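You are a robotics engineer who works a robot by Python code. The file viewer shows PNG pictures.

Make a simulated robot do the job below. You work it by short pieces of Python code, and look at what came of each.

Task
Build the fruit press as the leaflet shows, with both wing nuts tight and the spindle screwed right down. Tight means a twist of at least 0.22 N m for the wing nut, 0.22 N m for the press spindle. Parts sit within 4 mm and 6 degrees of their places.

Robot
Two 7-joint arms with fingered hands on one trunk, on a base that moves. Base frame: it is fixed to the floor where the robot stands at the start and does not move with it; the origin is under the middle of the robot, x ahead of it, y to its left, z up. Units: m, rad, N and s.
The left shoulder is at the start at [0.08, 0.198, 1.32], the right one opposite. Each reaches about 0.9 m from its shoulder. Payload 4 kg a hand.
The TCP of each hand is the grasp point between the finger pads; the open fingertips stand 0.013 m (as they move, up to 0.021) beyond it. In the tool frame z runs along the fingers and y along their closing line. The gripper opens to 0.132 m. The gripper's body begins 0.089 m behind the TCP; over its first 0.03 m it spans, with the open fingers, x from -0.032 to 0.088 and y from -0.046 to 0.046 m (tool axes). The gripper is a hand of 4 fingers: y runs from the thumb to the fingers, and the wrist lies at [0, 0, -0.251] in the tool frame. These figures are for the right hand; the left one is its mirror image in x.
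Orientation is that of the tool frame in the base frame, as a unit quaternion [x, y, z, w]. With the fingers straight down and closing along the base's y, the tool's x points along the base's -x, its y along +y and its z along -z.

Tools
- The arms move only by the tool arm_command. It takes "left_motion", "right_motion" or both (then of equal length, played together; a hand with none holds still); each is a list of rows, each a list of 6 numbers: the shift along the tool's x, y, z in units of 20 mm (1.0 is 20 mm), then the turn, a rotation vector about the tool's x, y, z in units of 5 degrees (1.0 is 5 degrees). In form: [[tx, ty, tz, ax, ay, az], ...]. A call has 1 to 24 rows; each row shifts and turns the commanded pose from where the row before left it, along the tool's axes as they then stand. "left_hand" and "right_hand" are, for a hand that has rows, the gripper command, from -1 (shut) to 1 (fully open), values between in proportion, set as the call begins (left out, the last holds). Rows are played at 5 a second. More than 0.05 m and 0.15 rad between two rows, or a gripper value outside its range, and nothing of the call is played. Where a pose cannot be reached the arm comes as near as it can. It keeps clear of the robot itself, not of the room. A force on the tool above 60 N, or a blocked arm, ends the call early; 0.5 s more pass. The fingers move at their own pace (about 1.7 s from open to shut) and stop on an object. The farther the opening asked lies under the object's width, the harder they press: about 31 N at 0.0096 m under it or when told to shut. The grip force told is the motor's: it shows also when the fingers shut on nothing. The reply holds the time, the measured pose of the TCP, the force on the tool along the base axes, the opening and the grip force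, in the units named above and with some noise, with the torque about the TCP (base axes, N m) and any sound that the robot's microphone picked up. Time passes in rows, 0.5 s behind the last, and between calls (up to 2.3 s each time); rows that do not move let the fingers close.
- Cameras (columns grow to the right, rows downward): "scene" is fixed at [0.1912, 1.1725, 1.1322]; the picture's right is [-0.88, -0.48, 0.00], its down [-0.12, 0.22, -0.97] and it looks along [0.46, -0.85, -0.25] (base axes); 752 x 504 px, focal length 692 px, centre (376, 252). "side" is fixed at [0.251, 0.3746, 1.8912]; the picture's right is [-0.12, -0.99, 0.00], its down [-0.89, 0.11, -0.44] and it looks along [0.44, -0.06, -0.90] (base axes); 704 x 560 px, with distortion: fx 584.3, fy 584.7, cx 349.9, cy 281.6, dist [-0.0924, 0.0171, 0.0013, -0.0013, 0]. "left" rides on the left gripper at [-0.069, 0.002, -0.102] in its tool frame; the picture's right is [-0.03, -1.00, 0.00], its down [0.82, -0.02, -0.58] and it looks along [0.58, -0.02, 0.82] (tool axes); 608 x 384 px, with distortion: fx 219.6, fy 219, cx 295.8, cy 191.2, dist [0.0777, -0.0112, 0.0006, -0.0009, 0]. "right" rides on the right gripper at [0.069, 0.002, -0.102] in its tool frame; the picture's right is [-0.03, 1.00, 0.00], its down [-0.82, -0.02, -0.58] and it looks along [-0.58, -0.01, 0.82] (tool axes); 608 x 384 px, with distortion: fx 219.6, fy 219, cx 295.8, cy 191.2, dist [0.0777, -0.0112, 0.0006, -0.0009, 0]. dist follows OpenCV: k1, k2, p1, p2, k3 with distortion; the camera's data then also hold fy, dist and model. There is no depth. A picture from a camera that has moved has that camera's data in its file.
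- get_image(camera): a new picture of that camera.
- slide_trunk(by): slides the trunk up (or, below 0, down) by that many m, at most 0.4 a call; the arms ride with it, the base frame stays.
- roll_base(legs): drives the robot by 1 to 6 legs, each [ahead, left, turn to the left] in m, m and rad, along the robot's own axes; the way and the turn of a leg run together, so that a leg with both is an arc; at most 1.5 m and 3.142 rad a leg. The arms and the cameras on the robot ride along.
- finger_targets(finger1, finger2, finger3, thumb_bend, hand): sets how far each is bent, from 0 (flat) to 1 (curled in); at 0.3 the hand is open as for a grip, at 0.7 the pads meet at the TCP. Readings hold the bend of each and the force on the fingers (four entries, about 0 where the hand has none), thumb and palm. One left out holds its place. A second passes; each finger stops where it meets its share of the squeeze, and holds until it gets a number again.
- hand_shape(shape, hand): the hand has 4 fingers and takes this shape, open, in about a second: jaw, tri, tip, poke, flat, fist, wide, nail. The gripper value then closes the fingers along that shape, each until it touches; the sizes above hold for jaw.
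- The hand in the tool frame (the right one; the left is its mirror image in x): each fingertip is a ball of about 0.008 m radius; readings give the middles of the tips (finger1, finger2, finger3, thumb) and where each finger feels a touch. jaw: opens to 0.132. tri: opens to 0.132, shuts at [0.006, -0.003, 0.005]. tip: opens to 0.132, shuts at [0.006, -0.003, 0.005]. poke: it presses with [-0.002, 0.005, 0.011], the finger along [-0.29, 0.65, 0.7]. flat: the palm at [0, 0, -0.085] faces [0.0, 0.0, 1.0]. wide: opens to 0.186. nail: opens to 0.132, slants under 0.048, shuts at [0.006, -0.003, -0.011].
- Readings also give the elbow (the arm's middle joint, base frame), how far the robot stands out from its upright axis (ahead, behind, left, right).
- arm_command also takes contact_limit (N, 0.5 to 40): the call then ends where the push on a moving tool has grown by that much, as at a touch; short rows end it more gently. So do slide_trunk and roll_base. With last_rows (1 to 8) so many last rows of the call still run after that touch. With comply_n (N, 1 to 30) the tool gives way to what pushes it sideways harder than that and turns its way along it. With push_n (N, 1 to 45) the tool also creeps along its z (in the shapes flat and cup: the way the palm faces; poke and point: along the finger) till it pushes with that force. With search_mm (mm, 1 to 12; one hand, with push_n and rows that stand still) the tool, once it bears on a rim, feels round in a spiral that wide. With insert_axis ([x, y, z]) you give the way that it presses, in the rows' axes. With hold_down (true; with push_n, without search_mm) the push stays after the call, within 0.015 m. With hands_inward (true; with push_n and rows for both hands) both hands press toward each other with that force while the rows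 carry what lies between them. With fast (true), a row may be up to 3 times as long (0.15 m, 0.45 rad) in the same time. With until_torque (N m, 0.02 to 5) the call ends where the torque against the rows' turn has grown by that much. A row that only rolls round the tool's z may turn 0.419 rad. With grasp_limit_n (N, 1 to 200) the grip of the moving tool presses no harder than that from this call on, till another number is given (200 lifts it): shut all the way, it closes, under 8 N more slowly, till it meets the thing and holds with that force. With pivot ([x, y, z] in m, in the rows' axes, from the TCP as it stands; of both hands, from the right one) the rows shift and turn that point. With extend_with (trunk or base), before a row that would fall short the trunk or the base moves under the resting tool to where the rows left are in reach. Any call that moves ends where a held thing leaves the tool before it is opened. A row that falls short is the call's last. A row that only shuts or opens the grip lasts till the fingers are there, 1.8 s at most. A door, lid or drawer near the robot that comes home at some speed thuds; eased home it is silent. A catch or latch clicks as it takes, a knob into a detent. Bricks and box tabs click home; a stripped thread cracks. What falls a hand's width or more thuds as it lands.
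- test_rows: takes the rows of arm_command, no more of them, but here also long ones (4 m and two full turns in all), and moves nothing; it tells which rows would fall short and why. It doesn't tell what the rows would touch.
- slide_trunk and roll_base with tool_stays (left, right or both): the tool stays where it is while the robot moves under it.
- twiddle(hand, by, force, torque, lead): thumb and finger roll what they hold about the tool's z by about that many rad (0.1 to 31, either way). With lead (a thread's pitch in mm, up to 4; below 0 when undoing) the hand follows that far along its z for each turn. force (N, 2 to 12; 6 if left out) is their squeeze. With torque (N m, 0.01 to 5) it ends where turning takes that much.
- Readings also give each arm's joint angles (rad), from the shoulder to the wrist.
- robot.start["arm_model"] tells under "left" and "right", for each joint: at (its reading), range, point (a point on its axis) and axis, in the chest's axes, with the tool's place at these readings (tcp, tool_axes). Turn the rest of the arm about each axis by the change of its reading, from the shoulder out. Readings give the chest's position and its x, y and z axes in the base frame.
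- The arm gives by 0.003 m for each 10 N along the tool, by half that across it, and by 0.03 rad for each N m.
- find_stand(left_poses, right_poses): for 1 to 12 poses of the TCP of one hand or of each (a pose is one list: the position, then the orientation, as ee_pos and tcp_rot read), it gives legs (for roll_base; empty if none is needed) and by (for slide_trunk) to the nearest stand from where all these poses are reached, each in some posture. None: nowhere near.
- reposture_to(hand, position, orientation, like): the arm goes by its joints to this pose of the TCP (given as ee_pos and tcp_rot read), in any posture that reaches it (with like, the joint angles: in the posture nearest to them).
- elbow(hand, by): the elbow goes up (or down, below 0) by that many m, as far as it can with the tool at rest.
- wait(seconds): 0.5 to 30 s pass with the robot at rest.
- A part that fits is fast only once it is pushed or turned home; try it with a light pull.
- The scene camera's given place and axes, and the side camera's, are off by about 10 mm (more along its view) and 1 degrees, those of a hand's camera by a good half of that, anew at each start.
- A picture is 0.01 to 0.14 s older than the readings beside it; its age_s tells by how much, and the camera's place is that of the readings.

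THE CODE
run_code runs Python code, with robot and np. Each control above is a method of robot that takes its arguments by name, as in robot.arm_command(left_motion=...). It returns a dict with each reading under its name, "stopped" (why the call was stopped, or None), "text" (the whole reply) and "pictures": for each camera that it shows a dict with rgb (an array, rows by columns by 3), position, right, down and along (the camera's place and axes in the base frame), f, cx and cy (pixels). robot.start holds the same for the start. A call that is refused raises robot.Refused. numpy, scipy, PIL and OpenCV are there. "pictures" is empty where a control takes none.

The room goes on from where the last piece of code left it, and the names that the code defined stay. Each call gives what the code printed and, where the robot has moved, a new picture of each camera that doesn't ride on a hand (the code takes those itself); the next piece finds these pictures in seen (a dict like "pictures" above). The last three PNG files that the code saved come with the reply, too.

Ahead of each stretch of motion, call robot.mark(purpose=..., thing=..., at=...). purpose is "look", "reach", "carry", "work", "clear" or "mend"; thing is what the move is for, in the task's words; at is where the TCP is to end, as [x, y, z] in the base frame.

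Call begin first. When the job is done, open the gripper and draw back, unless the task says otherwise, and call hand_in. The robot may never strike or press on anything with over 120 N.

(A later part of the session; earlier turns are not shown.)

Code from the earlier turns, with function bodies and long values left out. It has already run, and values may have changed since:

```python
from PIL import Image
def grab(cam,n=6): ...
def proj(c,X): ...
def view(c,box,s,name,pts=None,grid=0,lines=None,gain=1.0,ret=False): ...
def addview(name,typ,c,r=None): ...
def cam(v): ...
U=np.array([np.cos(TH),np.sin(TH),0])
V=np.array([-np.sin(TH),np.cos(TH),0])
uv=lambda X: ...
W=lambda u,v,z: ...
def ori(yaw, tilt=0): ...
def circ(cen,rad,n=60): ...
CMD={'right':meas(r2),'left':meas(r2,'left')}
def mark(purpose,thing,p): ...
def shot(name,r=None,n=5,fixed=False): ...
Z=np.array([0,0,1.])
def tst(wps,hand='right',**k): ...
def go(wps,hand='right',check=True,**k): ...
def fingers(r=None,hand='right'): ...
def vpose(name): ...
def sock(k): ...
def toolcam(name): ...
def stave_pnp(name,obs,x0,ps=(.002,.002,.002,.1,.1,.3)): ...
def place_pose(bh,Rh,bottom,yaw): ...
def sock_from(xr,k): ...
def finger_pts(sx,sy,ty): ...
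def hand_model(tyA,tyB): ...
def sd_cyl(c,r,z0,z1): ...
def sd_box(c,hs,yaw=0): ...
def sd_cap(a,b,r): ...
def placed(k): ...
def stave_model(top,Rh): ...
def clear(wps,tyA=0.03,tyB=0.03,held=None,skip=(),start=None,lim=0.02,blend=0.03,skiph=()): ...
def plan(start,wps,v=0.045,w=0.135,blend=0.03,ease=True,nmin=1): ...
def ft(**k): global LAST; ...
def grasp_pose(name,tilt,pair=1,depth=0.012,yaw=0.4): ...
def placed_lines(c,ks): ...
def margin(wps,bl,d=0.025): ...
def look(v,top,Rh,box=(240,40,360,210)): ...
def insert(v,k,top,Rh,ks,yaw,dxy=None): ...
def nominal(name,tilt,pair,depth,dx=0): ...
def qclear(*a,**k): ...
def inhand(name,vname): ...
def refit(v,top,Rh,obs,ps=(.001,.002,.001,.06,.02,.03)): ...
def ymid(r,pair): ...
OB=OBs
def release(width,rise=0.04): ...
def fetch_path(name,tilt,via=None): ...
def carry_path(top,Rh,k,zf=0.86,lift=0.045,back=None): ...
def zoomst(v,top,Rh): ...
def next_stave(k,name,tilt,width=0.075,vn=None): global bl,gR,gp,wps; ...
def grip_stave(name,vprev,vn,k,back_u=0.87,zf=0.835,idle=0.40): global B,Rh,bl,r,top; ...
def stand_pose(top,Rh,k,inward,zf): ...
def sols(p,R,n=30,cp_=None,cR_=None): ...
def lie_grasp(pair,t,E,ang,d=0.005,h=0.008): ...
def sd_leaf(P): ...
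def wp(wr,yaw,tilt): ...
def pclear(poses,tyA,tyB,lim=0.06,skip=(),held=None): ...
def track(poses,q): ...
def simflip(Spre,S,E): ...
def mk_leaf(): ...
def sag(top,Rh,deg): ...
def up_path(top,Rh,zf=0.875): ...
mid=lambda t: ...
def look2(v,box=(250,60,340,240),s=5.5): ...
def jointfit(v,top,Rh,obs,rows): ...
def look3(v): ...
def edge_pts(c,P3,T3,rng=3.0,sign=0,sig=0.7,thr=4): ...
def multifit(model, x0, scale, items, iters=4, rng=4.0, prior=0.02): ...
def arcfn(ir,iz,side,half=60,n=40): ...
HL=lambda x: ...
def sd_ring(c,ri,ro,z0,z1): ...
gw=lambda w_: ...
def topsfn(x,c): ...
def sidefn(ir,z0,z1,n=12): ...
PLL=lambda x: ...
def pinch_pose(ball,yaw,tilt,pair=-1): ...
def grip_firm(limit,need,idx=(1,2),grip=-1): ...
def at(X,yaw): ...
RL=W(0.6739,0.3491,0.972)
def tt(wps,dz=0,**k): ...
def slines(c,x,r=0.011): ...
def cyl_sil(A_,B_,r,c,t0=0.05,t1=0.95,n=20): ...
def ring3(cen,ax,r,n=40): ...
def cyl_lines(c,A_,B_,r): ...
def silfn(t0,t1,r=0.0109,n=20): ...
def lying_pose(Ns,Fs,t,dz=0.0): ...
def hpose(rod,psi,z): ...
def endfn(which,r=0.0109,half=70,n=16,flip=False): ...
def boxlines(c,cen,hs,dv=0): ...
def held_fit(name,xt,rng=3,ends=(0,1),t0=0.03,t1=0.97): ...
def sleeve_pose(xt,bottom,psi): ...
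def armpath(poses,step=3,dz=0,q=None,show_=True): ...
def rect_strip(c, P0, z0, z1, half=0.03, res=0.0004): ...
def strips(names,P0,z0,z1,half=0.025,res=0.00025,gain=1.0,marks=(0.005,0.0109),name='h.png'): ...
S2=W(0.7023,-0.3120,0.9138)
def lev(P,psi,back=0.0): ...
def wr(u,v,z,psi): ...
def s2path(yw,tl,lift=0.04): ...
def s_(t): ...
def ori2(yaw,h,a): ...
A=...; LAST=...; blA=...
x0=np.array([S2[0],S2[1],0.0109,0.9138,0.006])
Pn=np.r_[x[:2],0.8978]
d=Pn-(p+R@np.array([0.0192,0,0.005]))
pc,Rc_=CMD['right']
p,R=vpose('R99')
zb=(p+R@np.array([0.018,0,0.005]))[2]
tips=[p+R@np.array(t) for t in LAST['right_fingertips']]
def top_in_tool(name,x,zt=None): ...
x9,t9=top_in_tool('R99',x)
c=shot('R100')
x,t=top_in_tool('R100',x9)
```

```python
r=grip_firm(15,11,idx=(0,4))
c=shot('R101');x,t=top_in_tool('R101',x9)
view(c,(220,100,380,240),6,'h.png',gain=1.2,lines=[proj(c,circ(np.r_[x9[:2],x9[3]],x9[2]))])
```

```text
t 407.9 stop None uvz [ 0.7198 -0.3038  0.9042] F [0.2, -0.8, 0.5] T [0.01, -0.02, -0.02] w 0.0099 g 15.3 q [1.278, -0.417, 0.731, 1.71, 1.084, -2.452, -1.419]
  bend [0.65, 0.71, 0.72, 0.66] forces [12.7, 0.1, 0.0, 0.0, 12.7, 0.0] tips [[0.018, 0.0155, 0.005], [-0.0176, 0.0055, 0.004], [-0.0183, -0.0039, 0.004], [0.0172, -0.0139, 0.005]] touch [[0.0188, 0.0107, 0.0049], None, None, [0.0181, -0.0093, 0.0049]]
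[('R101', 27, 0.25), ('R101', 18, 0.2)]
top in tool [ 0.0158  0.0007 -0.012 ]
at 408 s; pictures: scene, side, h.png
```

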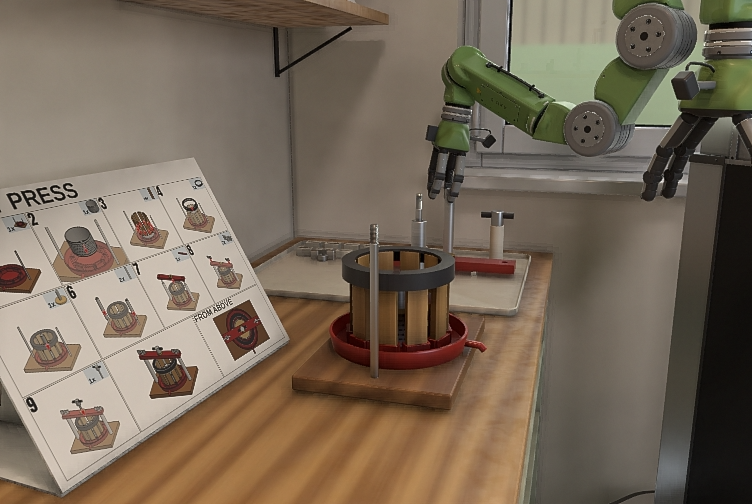

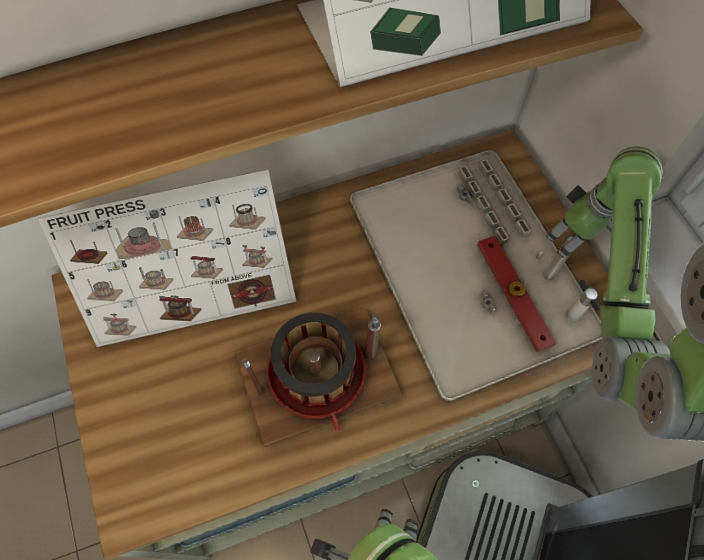

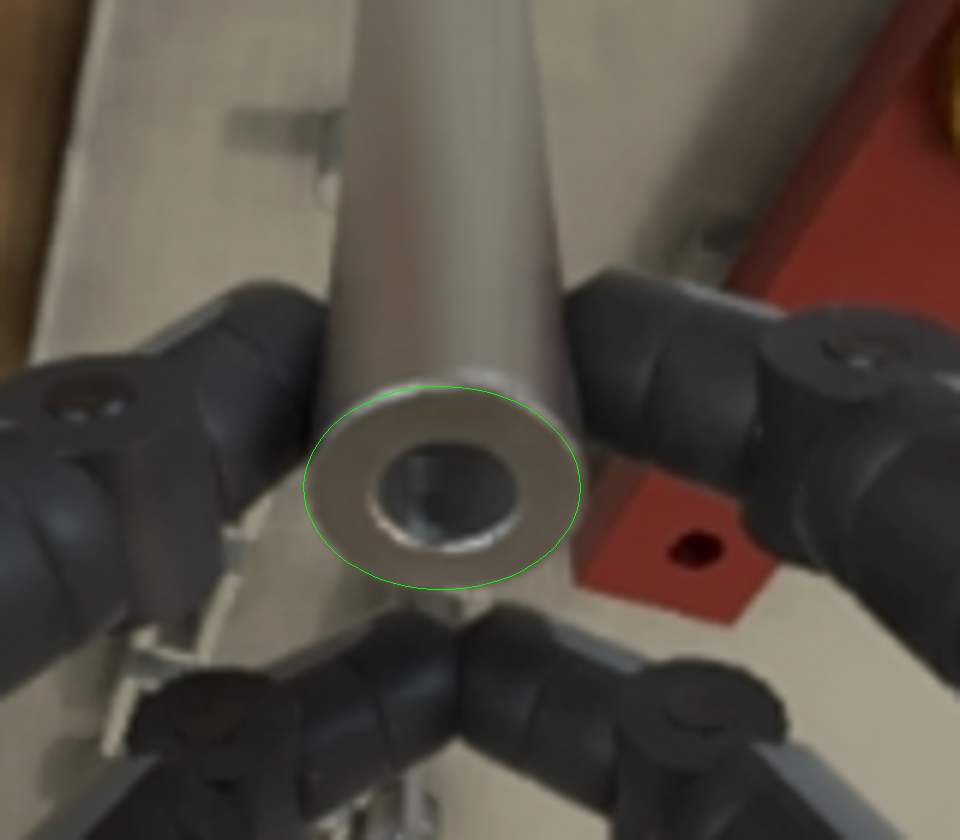

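```python
e=pinch_pose(RL+(0.010+0.132)*Z,22.5,10,+1)
mark('carry','sleeve',e[0]-0.2*Z)
pc,Rc_=CMD['right']
p101=vpose('R101')[0]
r=go([(pc+0.014*Z,Rc_)],v=0.012);fingers()
c=shot('R102');dzz=vpose('R102')[0][2]-p101[2];x,t=top_in_tool('R102',x9,0.9138+dzz)
view(c,(220,100,380,240),6,'h.png',gain=1.2,lines=[proj(c,circ(np.r_[x[:2],x[3]],x[2]))])
```

```text
t 409.1 stop None uvz [ 0.7182 -0.3042  0.9165] F [0.3, 0.0, -0.7] T [0.0, 0.02, -0.03] w 0.0095 g 15.5 q [1.278, -0.44, 0.792, 1.7, 1.131, -2.513, -1.37]
  err mm [-0.5 -0.8  0.2] deg [0.02 0.11 0.34] {"right joints allow a turn about the tool's z of": [4.712, -1.92]}
  bend [0.65, 0.71, 0.72, 0.66] forces [13.2, 0.0, 0.0, 0.0, 13.1, 0.0] tips [[0.018, 0.0155, 0.005], [-0.0176, 0.0055, 0.004], [-0.0183, -0.0039, 0.004], [0.0172, -0.0139, 0.005]] touch [[0.0176, 0.0116, 0.0058], None, None, [0.0184, -0.0093, 0.005]]
[('R102', 26, 0.2), ('R102', 20, 0.12)]
top in tool [ 0.0159  0.0007 -0.012 ]
at 409 s; pictures: scene, side, h.png
```

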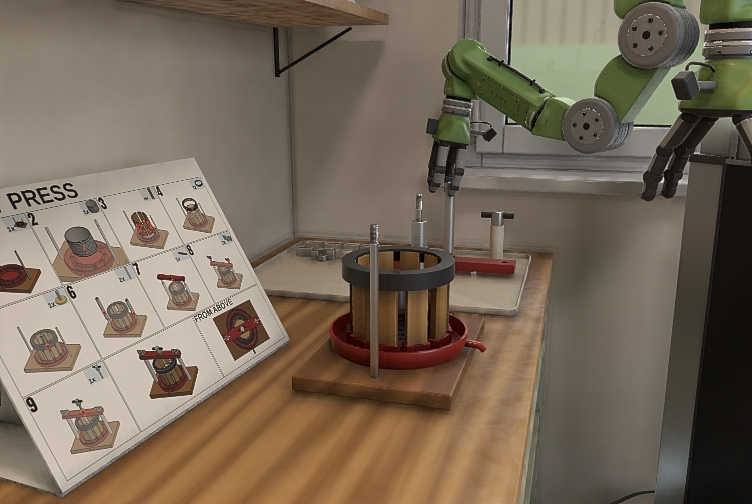

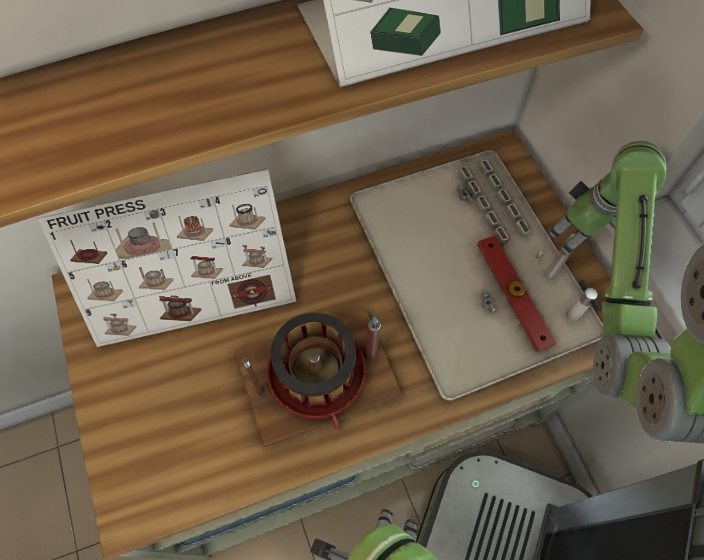

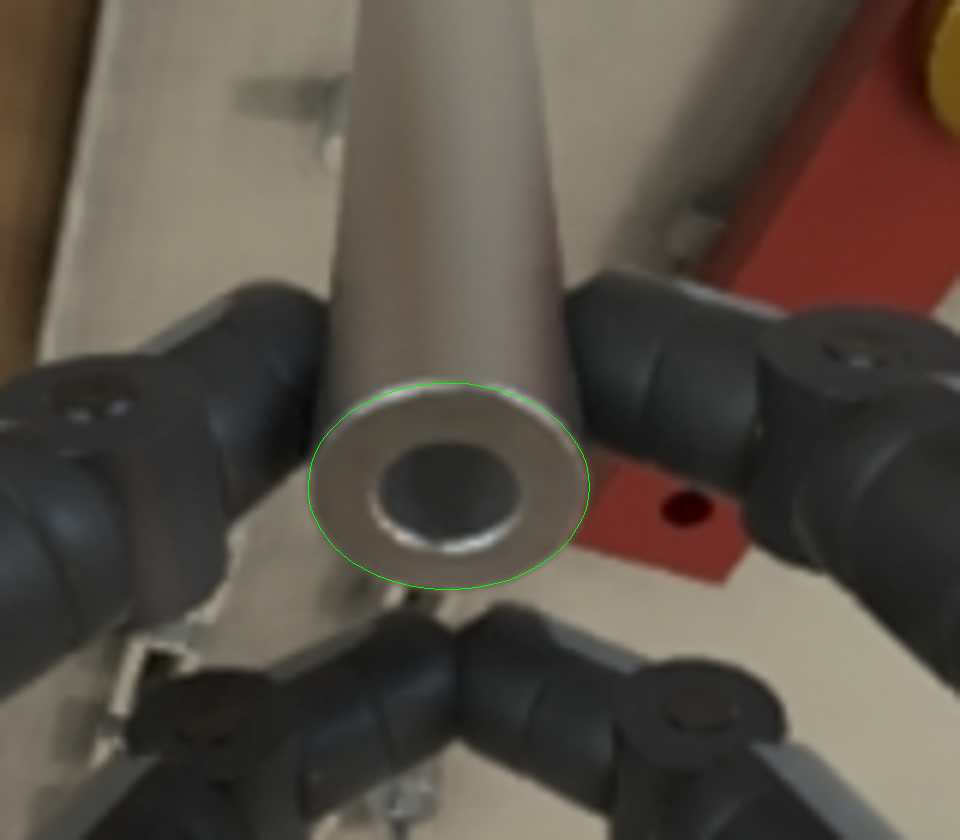

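```python
pc,Rc_=CMD['right'];p,R=vpose('R102')
top=t.copy();bot=top+R.T@(-0.149*Z);xt=np.r_[bot,top]
slm=[[*(xt[:3]+(xt[3:]-xt[:3])*s),0.011] for s in np.linspace(0.03,0.97,14)]
bp=lambda u,v,zb:(W(u,v,zb)-Rc_@bot,Rc_)
e=bp(uv(RL)[0],uv(RL)[1],0.982)
B=[(pc+0.045*Z,Rc_),bp(0.745,-0.17,0.835),bp(0.762,0.06,0.90),bp(0.745,0.20,0.975),bp(0.69,0.325,1.0),(e[0]+0.01*Z,Rc_),e]
bl=[0.015,0.05,0.05,0.05,0.01,0.004]
ps=plan(CMD['right'],B,blend=bl,v=0.035);print(len(ps),tst(B,blend=bl),tst(B+[(e[0]-0.203*Z,Rc_)],blend=bl+[0]));print(pclear(ps,0.016,0.006,lim=0.05,held=slm,skip=('sleeve2',)))
r=go(B,blend=bl,v=0.035,hold=1);fingers()
c=shot('R103',fixed=True);OB.pop('sleeve2',None);OB['peg2']=sd_cyl((0.703,-0.3115),0.005,0.76,0.79)
addview('R103D','side',grab('side',10)[0],LAST)
strips(['R103','R103S','R103D'],RL,0.88,1.07)
```

```text
25 None None
[(3.5, 'rodL', 'held', 1.0), (17.4, 'trayF', 'held', 0.0), (22.4, 'table', 'held', 0.0), (25.8, 'beam', 'held', 0.17), (32.7, 'sill', 'fingerA-1', 0.0), (33.1, 'trayR', 'held', 0.0), (34.9, 'peg1', 'held', 0.0)]
t 416.1 stop None uvz [0.6878 0.3555 1.1225] F [-0.3, -0.4, -0.9] T [-0.02, 0.0, 0.01] w 0.0094 g 15.5 q [-0.307, 0.777, 0.862, 0.353, 0.763, -2.363, 0.007]
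  err mm [-2.6  0.3  0.6] deg [-0.1   0.1   0.33] {"right joints allow a turn about the tool's z of": [2.967, -3.316]}
  bend [0.65, 0.71, 0.72, 0.66] forces [13.0, 0.0, 0.0, 0.0, 13.0, 0.0] tips [[0.018, 0.0155, 0.005], [-0.0176, 0.0055, 0.004], [-0.0183, -0.0039, 0.004], [0.0172, -0.0139, 0.005]] touch [[0.0181, 0.011, 0.0058], None, None, [0.0183, -0.0094, 0.0058]]
at 416 s; pictures: scene, side, h.png
```

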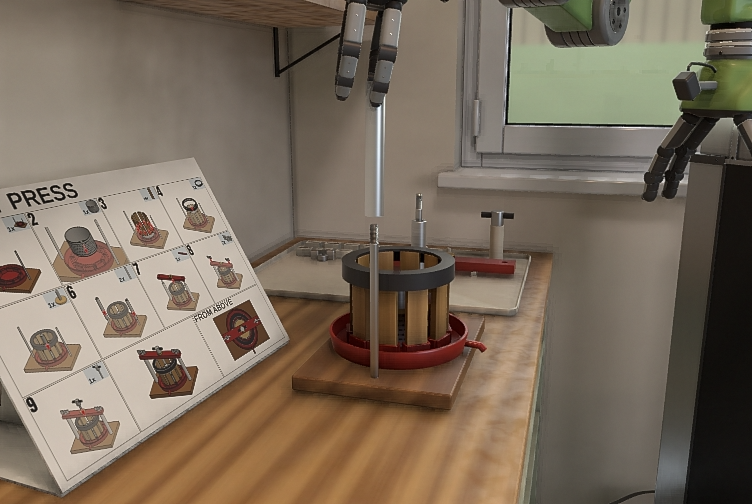

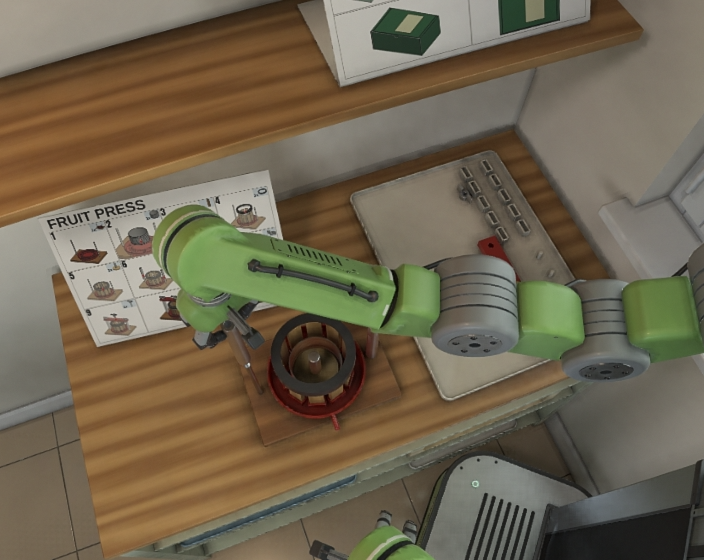

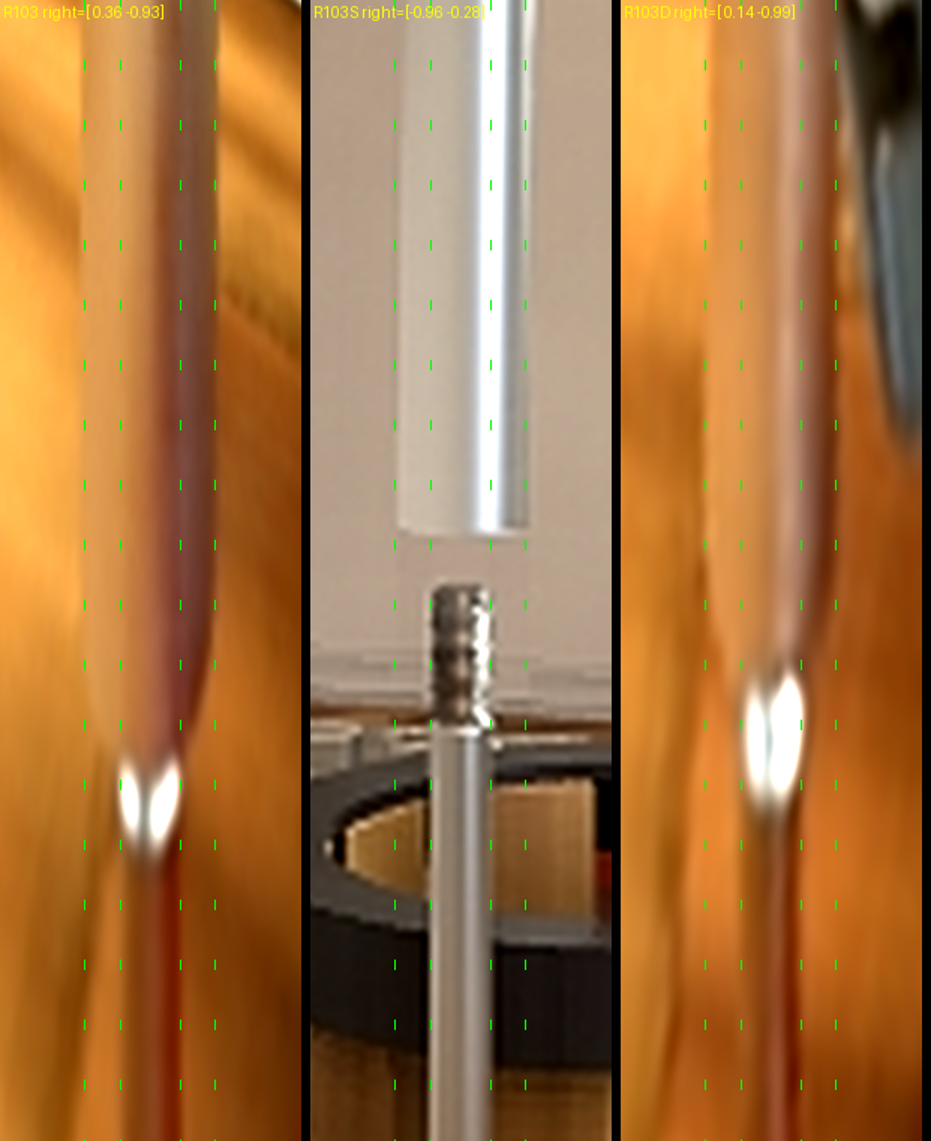

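```python
pc,Rc_=CMD['right'];d=0.0002*U
r=go([(pc+d-0.035*Z,Rc_)],v=0.012,contact_limit=2);fingers()
c=shot('R104',fixed=True)
strips(['R104','R104S','R104D'],RL,0.88,1.07)
```

```text
t 418.1 stop None uvz [0.6886 0.3558 1.0884] F [0.0, 0.6, -0.2] T [0.0, -0.02, 0.06] w 0.0094 g 14.9 q [-0.305, 0.73, 0.817, 0.398, 0.71, -2.283, -0.044]
  err mm [-1.9  0.6  1.5] deg [-0.1   0.1   0.33] {"right joints allow a turn about the tool's z of": [3.142, -3.142]}
  bend [0.65, 0.71, 0.72, 0.66] forces [13.1, 0.0, 0.0, 0.0, 13.1, 0.0] tips [[0.018, 0.0155, 0.005], [-0.0176, 0.0055, 0.004], [-0.0183, -0.0039, 0.004], [0.0172, -0.0139, 0.005]] touch [[0.0181, 0.0112, 0.0057], None, None, [0.0174, -0.0088, 0.0052]]
at 418 s; pictures: scene, side, h.png
```

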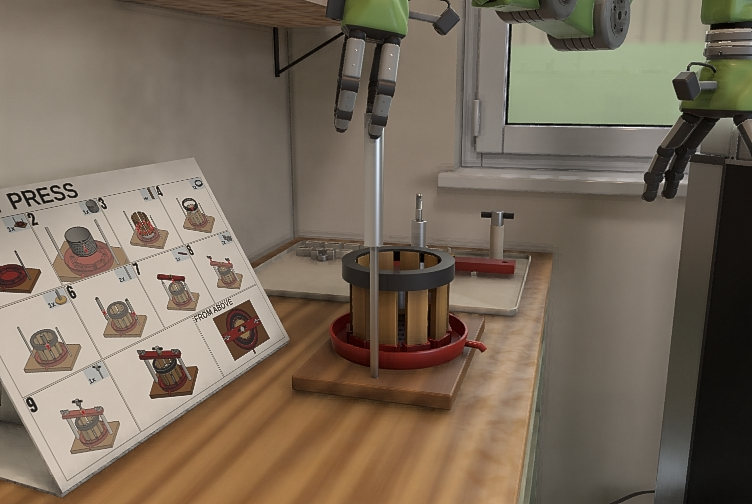

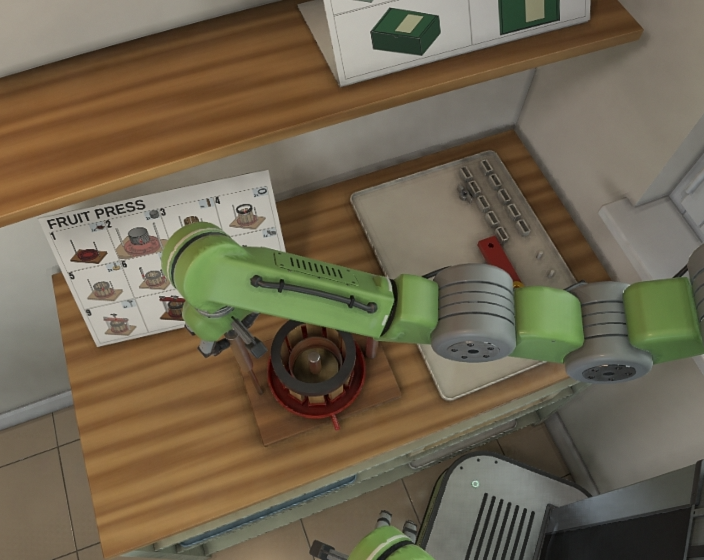

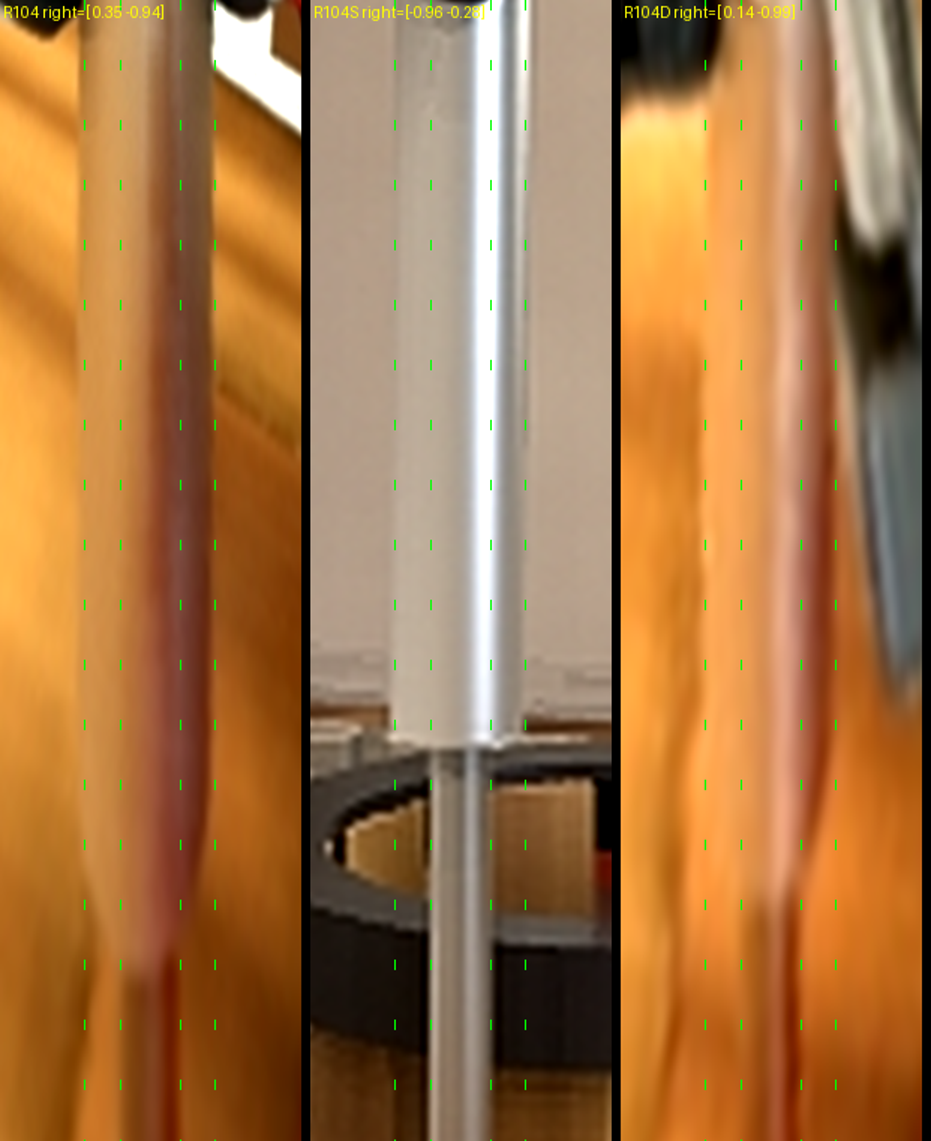

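```python
pc,Rc_=CMD['right']
fin=np.r_[(pc-0.0005*V)[:2],0.9165];print(pclear([(fin,Rc_)],0.024,0.024,lim=0.04))
r=go([(fin,Rc_)],v=0.03,contact_limit=3.5);fingers()
c=shot('R105',fixed=True)
view(cam('R105S'),(320,190,480,400),4,'s.png',gain=1.2)
view(c,(150,20,450,300),3,'h.png',gain=1.2)
```

```text
[(8.2, 'hoop', 'fingerA-1', 0.0), (9.8, 'rodL', 'fingerA+1', 0.0), (18.3, 's0', 'fingerA-1', 0.0), (25.8, 's9', 'fingerA-1', 0.0)]
t 424.0 stop stopped in row 6 (right hand): the force on the tool changed by as much as was asked; the commanded pose now lies on the row's line, as far along as the tool got uvz [0.6897 0.3558 0.9652] F [0.2, 2.8, -0.3] T [0.02, -0.07, -0.03] w 0.0094 g 15.3 q [-0.305, 0.628, 0.621, 0.494, 0.529, -1.965, -0.202]
  err mm [-0.9  0.9 -0. ] deg [0.16 0.02 0.09] {"right joints allow a turn about the tool's z of": [3.316, -2.793]}
  bend [0.65, 0.71, 0.72, 0.66] forces [14.7, 0.0, 0.0, 0.0, 13.0, 0.0] tips [[0.018, 0.0155, 0.005], [-0.0176, 0.0055, 0.004], [-0.0183, -0.0039, 0.004], [0.0172, -0.0139, 0.005]] touch [[0.0182, 0.0116, 0.0047], None, None, [0.0183, -0.0088, 0.0049]]
at 424 s; pictures: scene, side, s.png, h.png
```

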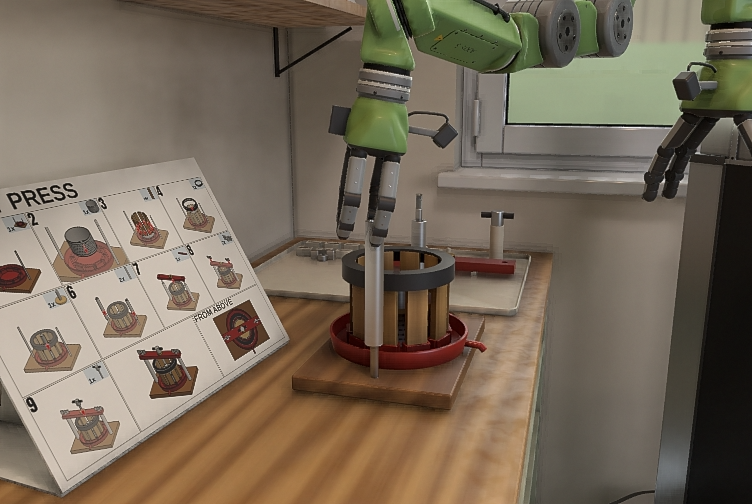

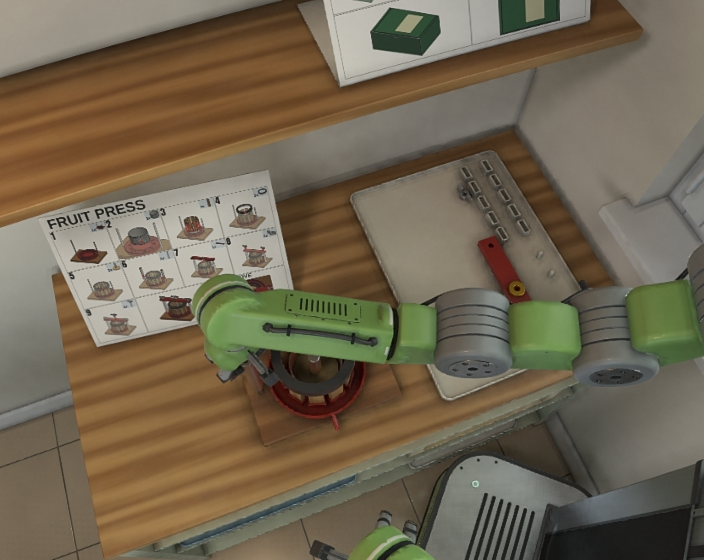

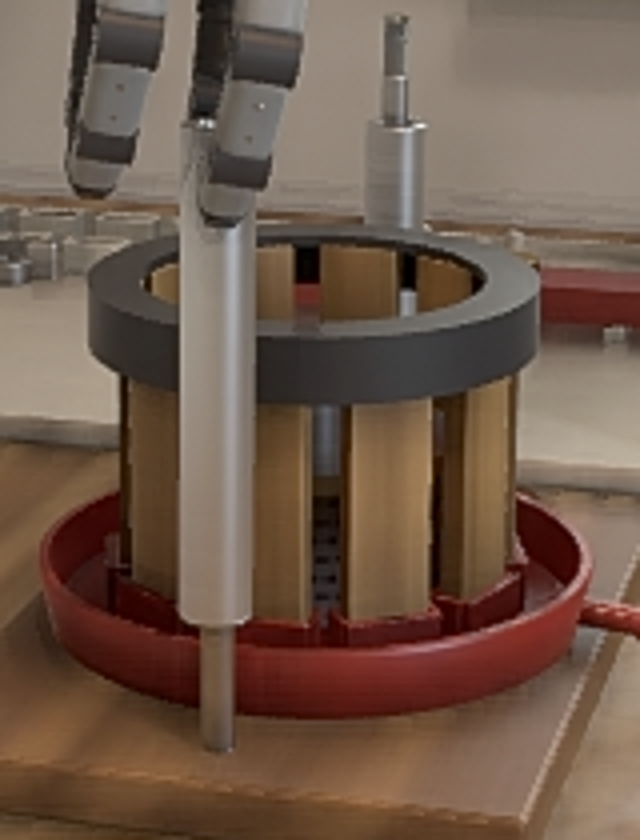

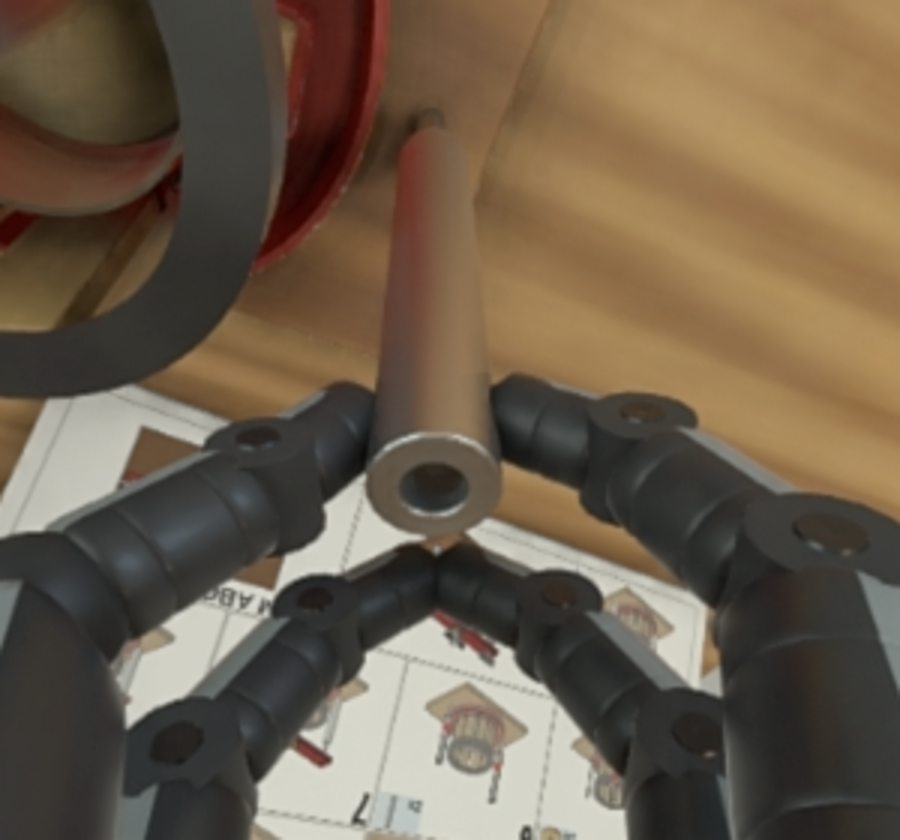

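```python
pc,Rc_=CMD['right'];d=np.array([0.0,0.0014,0])
r=go([(pc+d-0.008*Z,Rc_),(np.r_[(pc+d)[:2],0.9165],Rc_)],v=0.02,blend=0.003,contact_limit=4);fingers()
c=shot('R106',fixed=True)
view(cam('R106S'),(320,190,480,400),4,'s.png',gain=1.2)
```

```text
t 426.7 stop stopped in row 6 (right hand): the force on the tool changed by as much as was asked; the commanded pose now lies on the row's line, as far along as the tool got uvz [0.6896 0.3573 0.9211] F [0.4, -0.1, 0.4] T [-0.04, 0.01, 0.01] w 0.0094 g 15.2 q [-0.307, 0.668, 0.496, 0.471, 0.456, -1.819, -0.264]
  err mm [-1.3  1.  -0. ] deg [-0.1   0.22  0.18] {"right joints allow a turn about the tool's z of": [3.316, -2.793]}
  bend [0.66, 0.71, 0.72, 0.66] forces [14.2, 0.0, 0.0, 0.0, 14.4, 0.0] tips [[0.018, 0.0155, 0.005], [-0.0176, 0.0055, 0.004], [-0.0183, -0.0039, 0.004], [0.0172, -0.0139, 0.005]] touch [[0.0179, 0.0114, 0.0055], None, None, [0.0181, -0.009, 0.0049]]
at 427 s; pictures: scene, side, s.png
```

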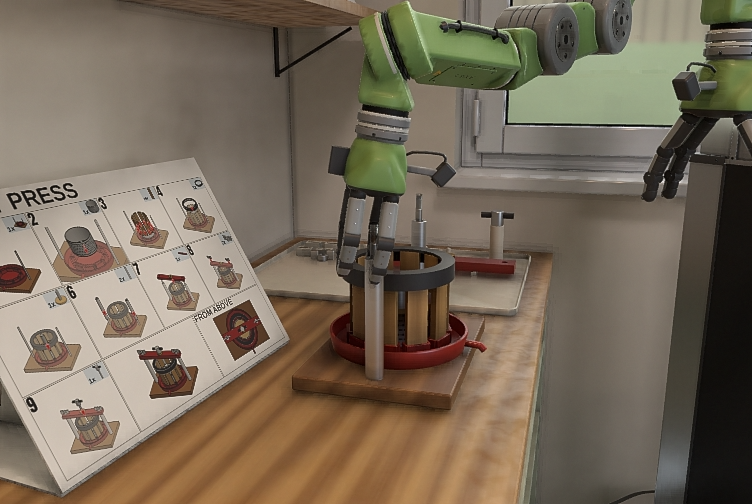

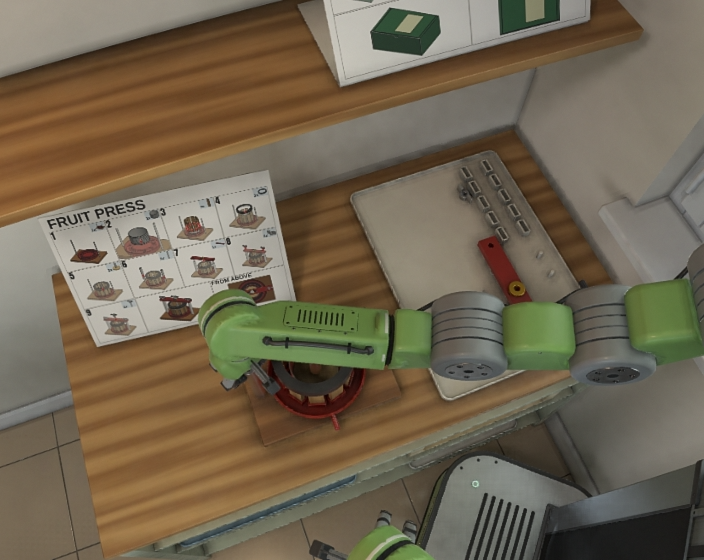

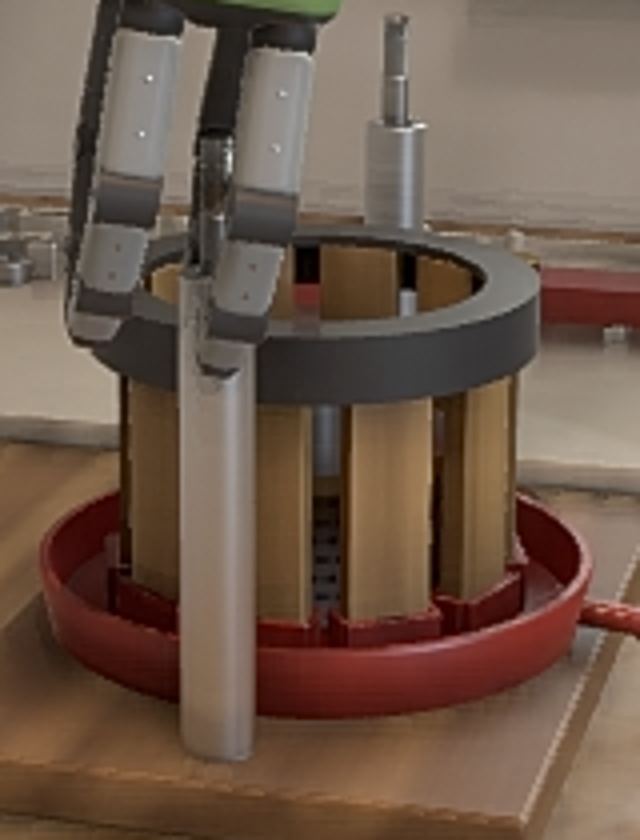

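```python
OB['slL']=sd_cyl(uv(RL)[:2],0.011,0.78,0.931)
def beam_lines(c,cen,yaw,L=0.26,w=0.035,z0=0.765,z1=0.790,hs=0.115,rb=0.018,zb=0.797):
    a=np.cos(np.radians(yaw))*U+np.sin(np.radians(yaw))*V;b=np.cross(Z,a);C=W(cen[0],cen[1],0)
    cs=[(1,1),(1,-1),(-1,-1),(-1,1),(1,1)];out=[]
    for z in (z0,z1):
        P=[C+a*i*L/2+b*j*w/2+z*Z for i,j in cs]
        out.append(np.concatenate([np.linspace(P[k],P[k+1],20) for k in range(4)]))
    out+=[circ(C+s*hs*a+z1*Z,0.006) for s in (1,-1)]+[circ(C+zb*Z,rb),circ(C+zb*Z,0.007)]
    res=[]
    for P in out:
        d=(P-c['position'])@c['along'];n=np.linalg.norm(P-c['position'],axis=1);P=P[d/n>0.5]
        if len(P)>1: res.append(proj(c,P))
    return res
ims=[]
for n,box,s in (('R84',(300,0,520,180),3),('R98',(290,0,510,200),3),('R89D',(460,225,570,360),5)):
    c=cam(n);ims.append(view(c,box,s,None,gain=1.2,lines=beam_lines(c,(0.6896,-0.2145),0.4),ret=True))
im=Image.new('RGB',(sum(i.width for i in ims),max(i.height for i in ims)));o=0
for i in ims: im.paste(i,(o,0));o+=i.width
im.save('h.png')
view(cam('R89S'),(440,235,530,290),10,'s.png',gain=1.2,lines=beam_lines(cam('R89S'),(0.6896,-0.2145),0.4))
```

```text
at 427 s; pictures: h.png, s.png
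```

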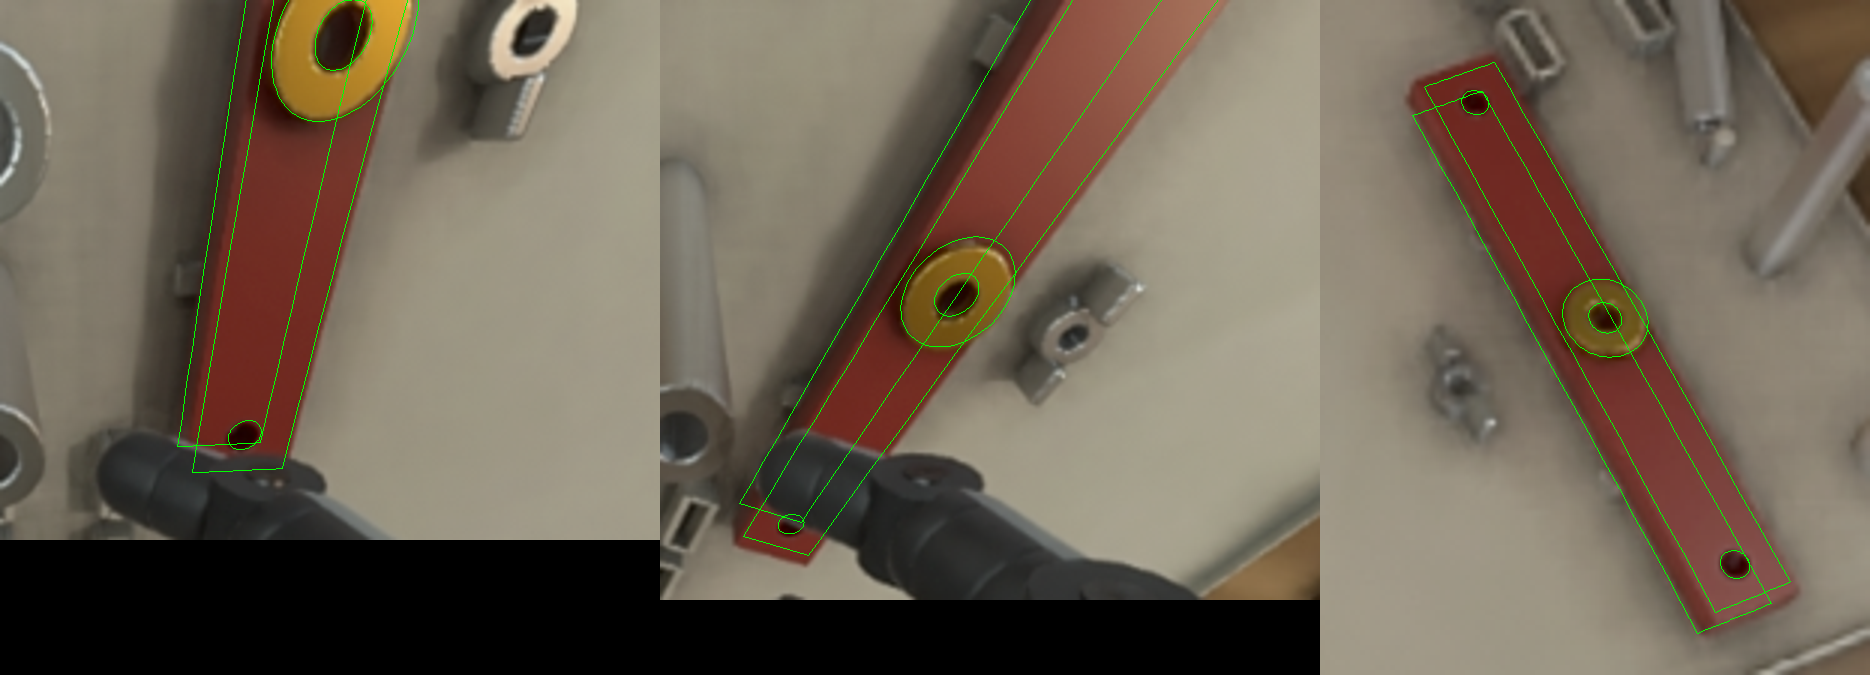

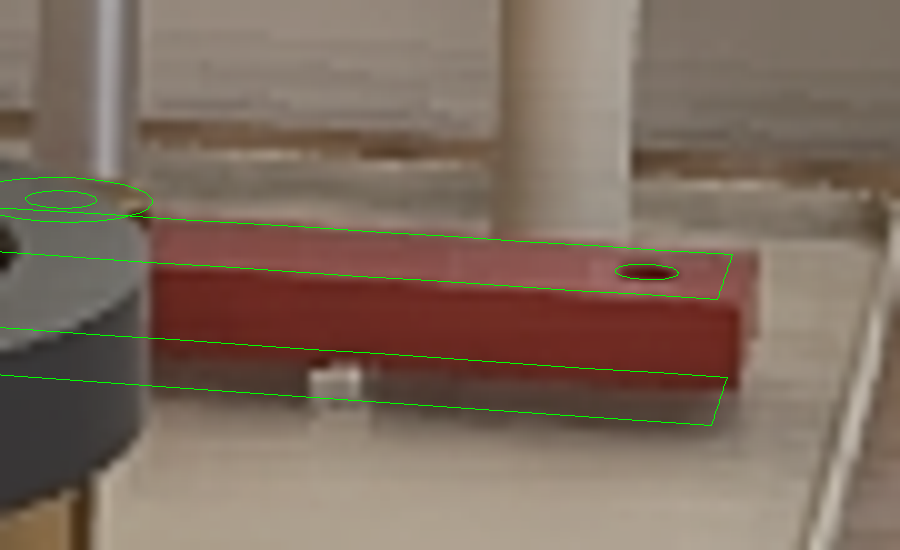

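```python
pc,Rc_=CMD['right']
bC=W(0.6896,-0.2145,0.781);bR=ori(0.4,0);bp_=bC+0.005*Z
A=[(pc+0.085*Z,Rc_),(W(0.735,0.24,1.015),ori(15,7)),(W(0.75,0.08,0.995),ori(10,4)),(W(0.72,-0.15,0.87),bR),(bp_+0.055*Z,bR),(bp_+0.035*Z,bR)]
blA=[0.02,0.05,0.05,0.03,0.008]
ps=plan(CMD['right'],A,blend=blA);print(len(ps),tst(A+[(bp_,bR)],blend=blA+[0]),pclear(ps,0.034,0.034,lim=0.04),pclear([(bp_,bR)],0.034,0.034,lim=0.04))
mark('clear','sleeve',A[0][0])
r=go([],hold=2,grip=gw(0.034));fingers()
if r.get('right_touch') is None:
    mark('reach','beam',bp_)
    r=go(A,blend=blA,grip=gw(0.052));fingers()
    c=shot('R107',fixed=True)
    view(c,(150,0,450,384),3,'h.png',gain=1.2,lines=beam_lines(c,(0.6896,-0.2145),0.4,L=0.27,w=0.039,z0=0.773,z1=0.789))
```

```text
20 None [(14.9, 'slL', 'fingerA-1', 0.0), (16.0, 'beam', 'fingerA+1', 1.0), (19.5, 'hoop', 'fingerA-1', 0.0), (20.2, 'nut1', 'fingerA+1', 1.0), (21.0, 'rodL', 'fingerA-1', 0.0), (27.2, 's0', 'fingerA-1', 0.0), (32.0, 's9', 'fingerA-1', 0.0)] [(-2.7, 'nut1', 'fingerA+1', 0.0), (7.9, 'beam', 'fingerA+1', 0.0), (8.0, 'trayF', 'fingerA+1', 0.0), (13.0, 'table', 'fingerA+1', 0.0)]
t 428.2 stop None uvz [0.6899 0.3568 0.9211] F [0.0, -0.4, 0.1] T [0.0, 0.0, 0.0] w 0.0345 g 0.0 q [-0.305, 0.661, 0.499, 0.475, 0.456, -1.819, -0.264]
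  err mm [-1.   0.6 -0. ] deg [0.03 0.12 0.19] {'right_mean force': [0.03, -0.2, 0.37], "right joints allow a turn about the tool's z of": [3.316, -2.793]}
  bend [0.59, 0.6, 0.6, 0.59] forces [0.1, 0.0, 0.0, 0.1, 0.0, 0.1] tips [[0.0182, 0.0249, 0.0041], [-0.0181, 0.0249, 0.0049], [-0.0185, -0.0252, 0.0051], [0.0192, -0.0246, 0.0046]] touch None
t 432.7 stop None uvz [ 0.6904 -0.2167  0.8237] F [0.0, 0.2, 0.1] T [0.01, -0.01, 0.02] w 0.0519 g 0.0 q [0.927, -0.709, 1.056, 1.333, 0.695, -2.068, -0.988]
  err mm [ 0.8 -2.2  2.7] deg [-0.24 -0.09  0.55] {"right joints allow a turn about the tool's z of": [3.142, -2.094]}
  bend [0.54, 0.54, 0.54, 0.54] forces [0.0, 0.0, 0.1, 0.1, 0.0, 0.1] tips [[0.0182, 0.0347, 0.0058], [-0.0179, 0.0343, 0.005], [-0.0173, -0.0341, 0.0049], [0.0191, -0.0343, 0.0055]] touch None
at 433 s; pictures: scene, side, h.png
```

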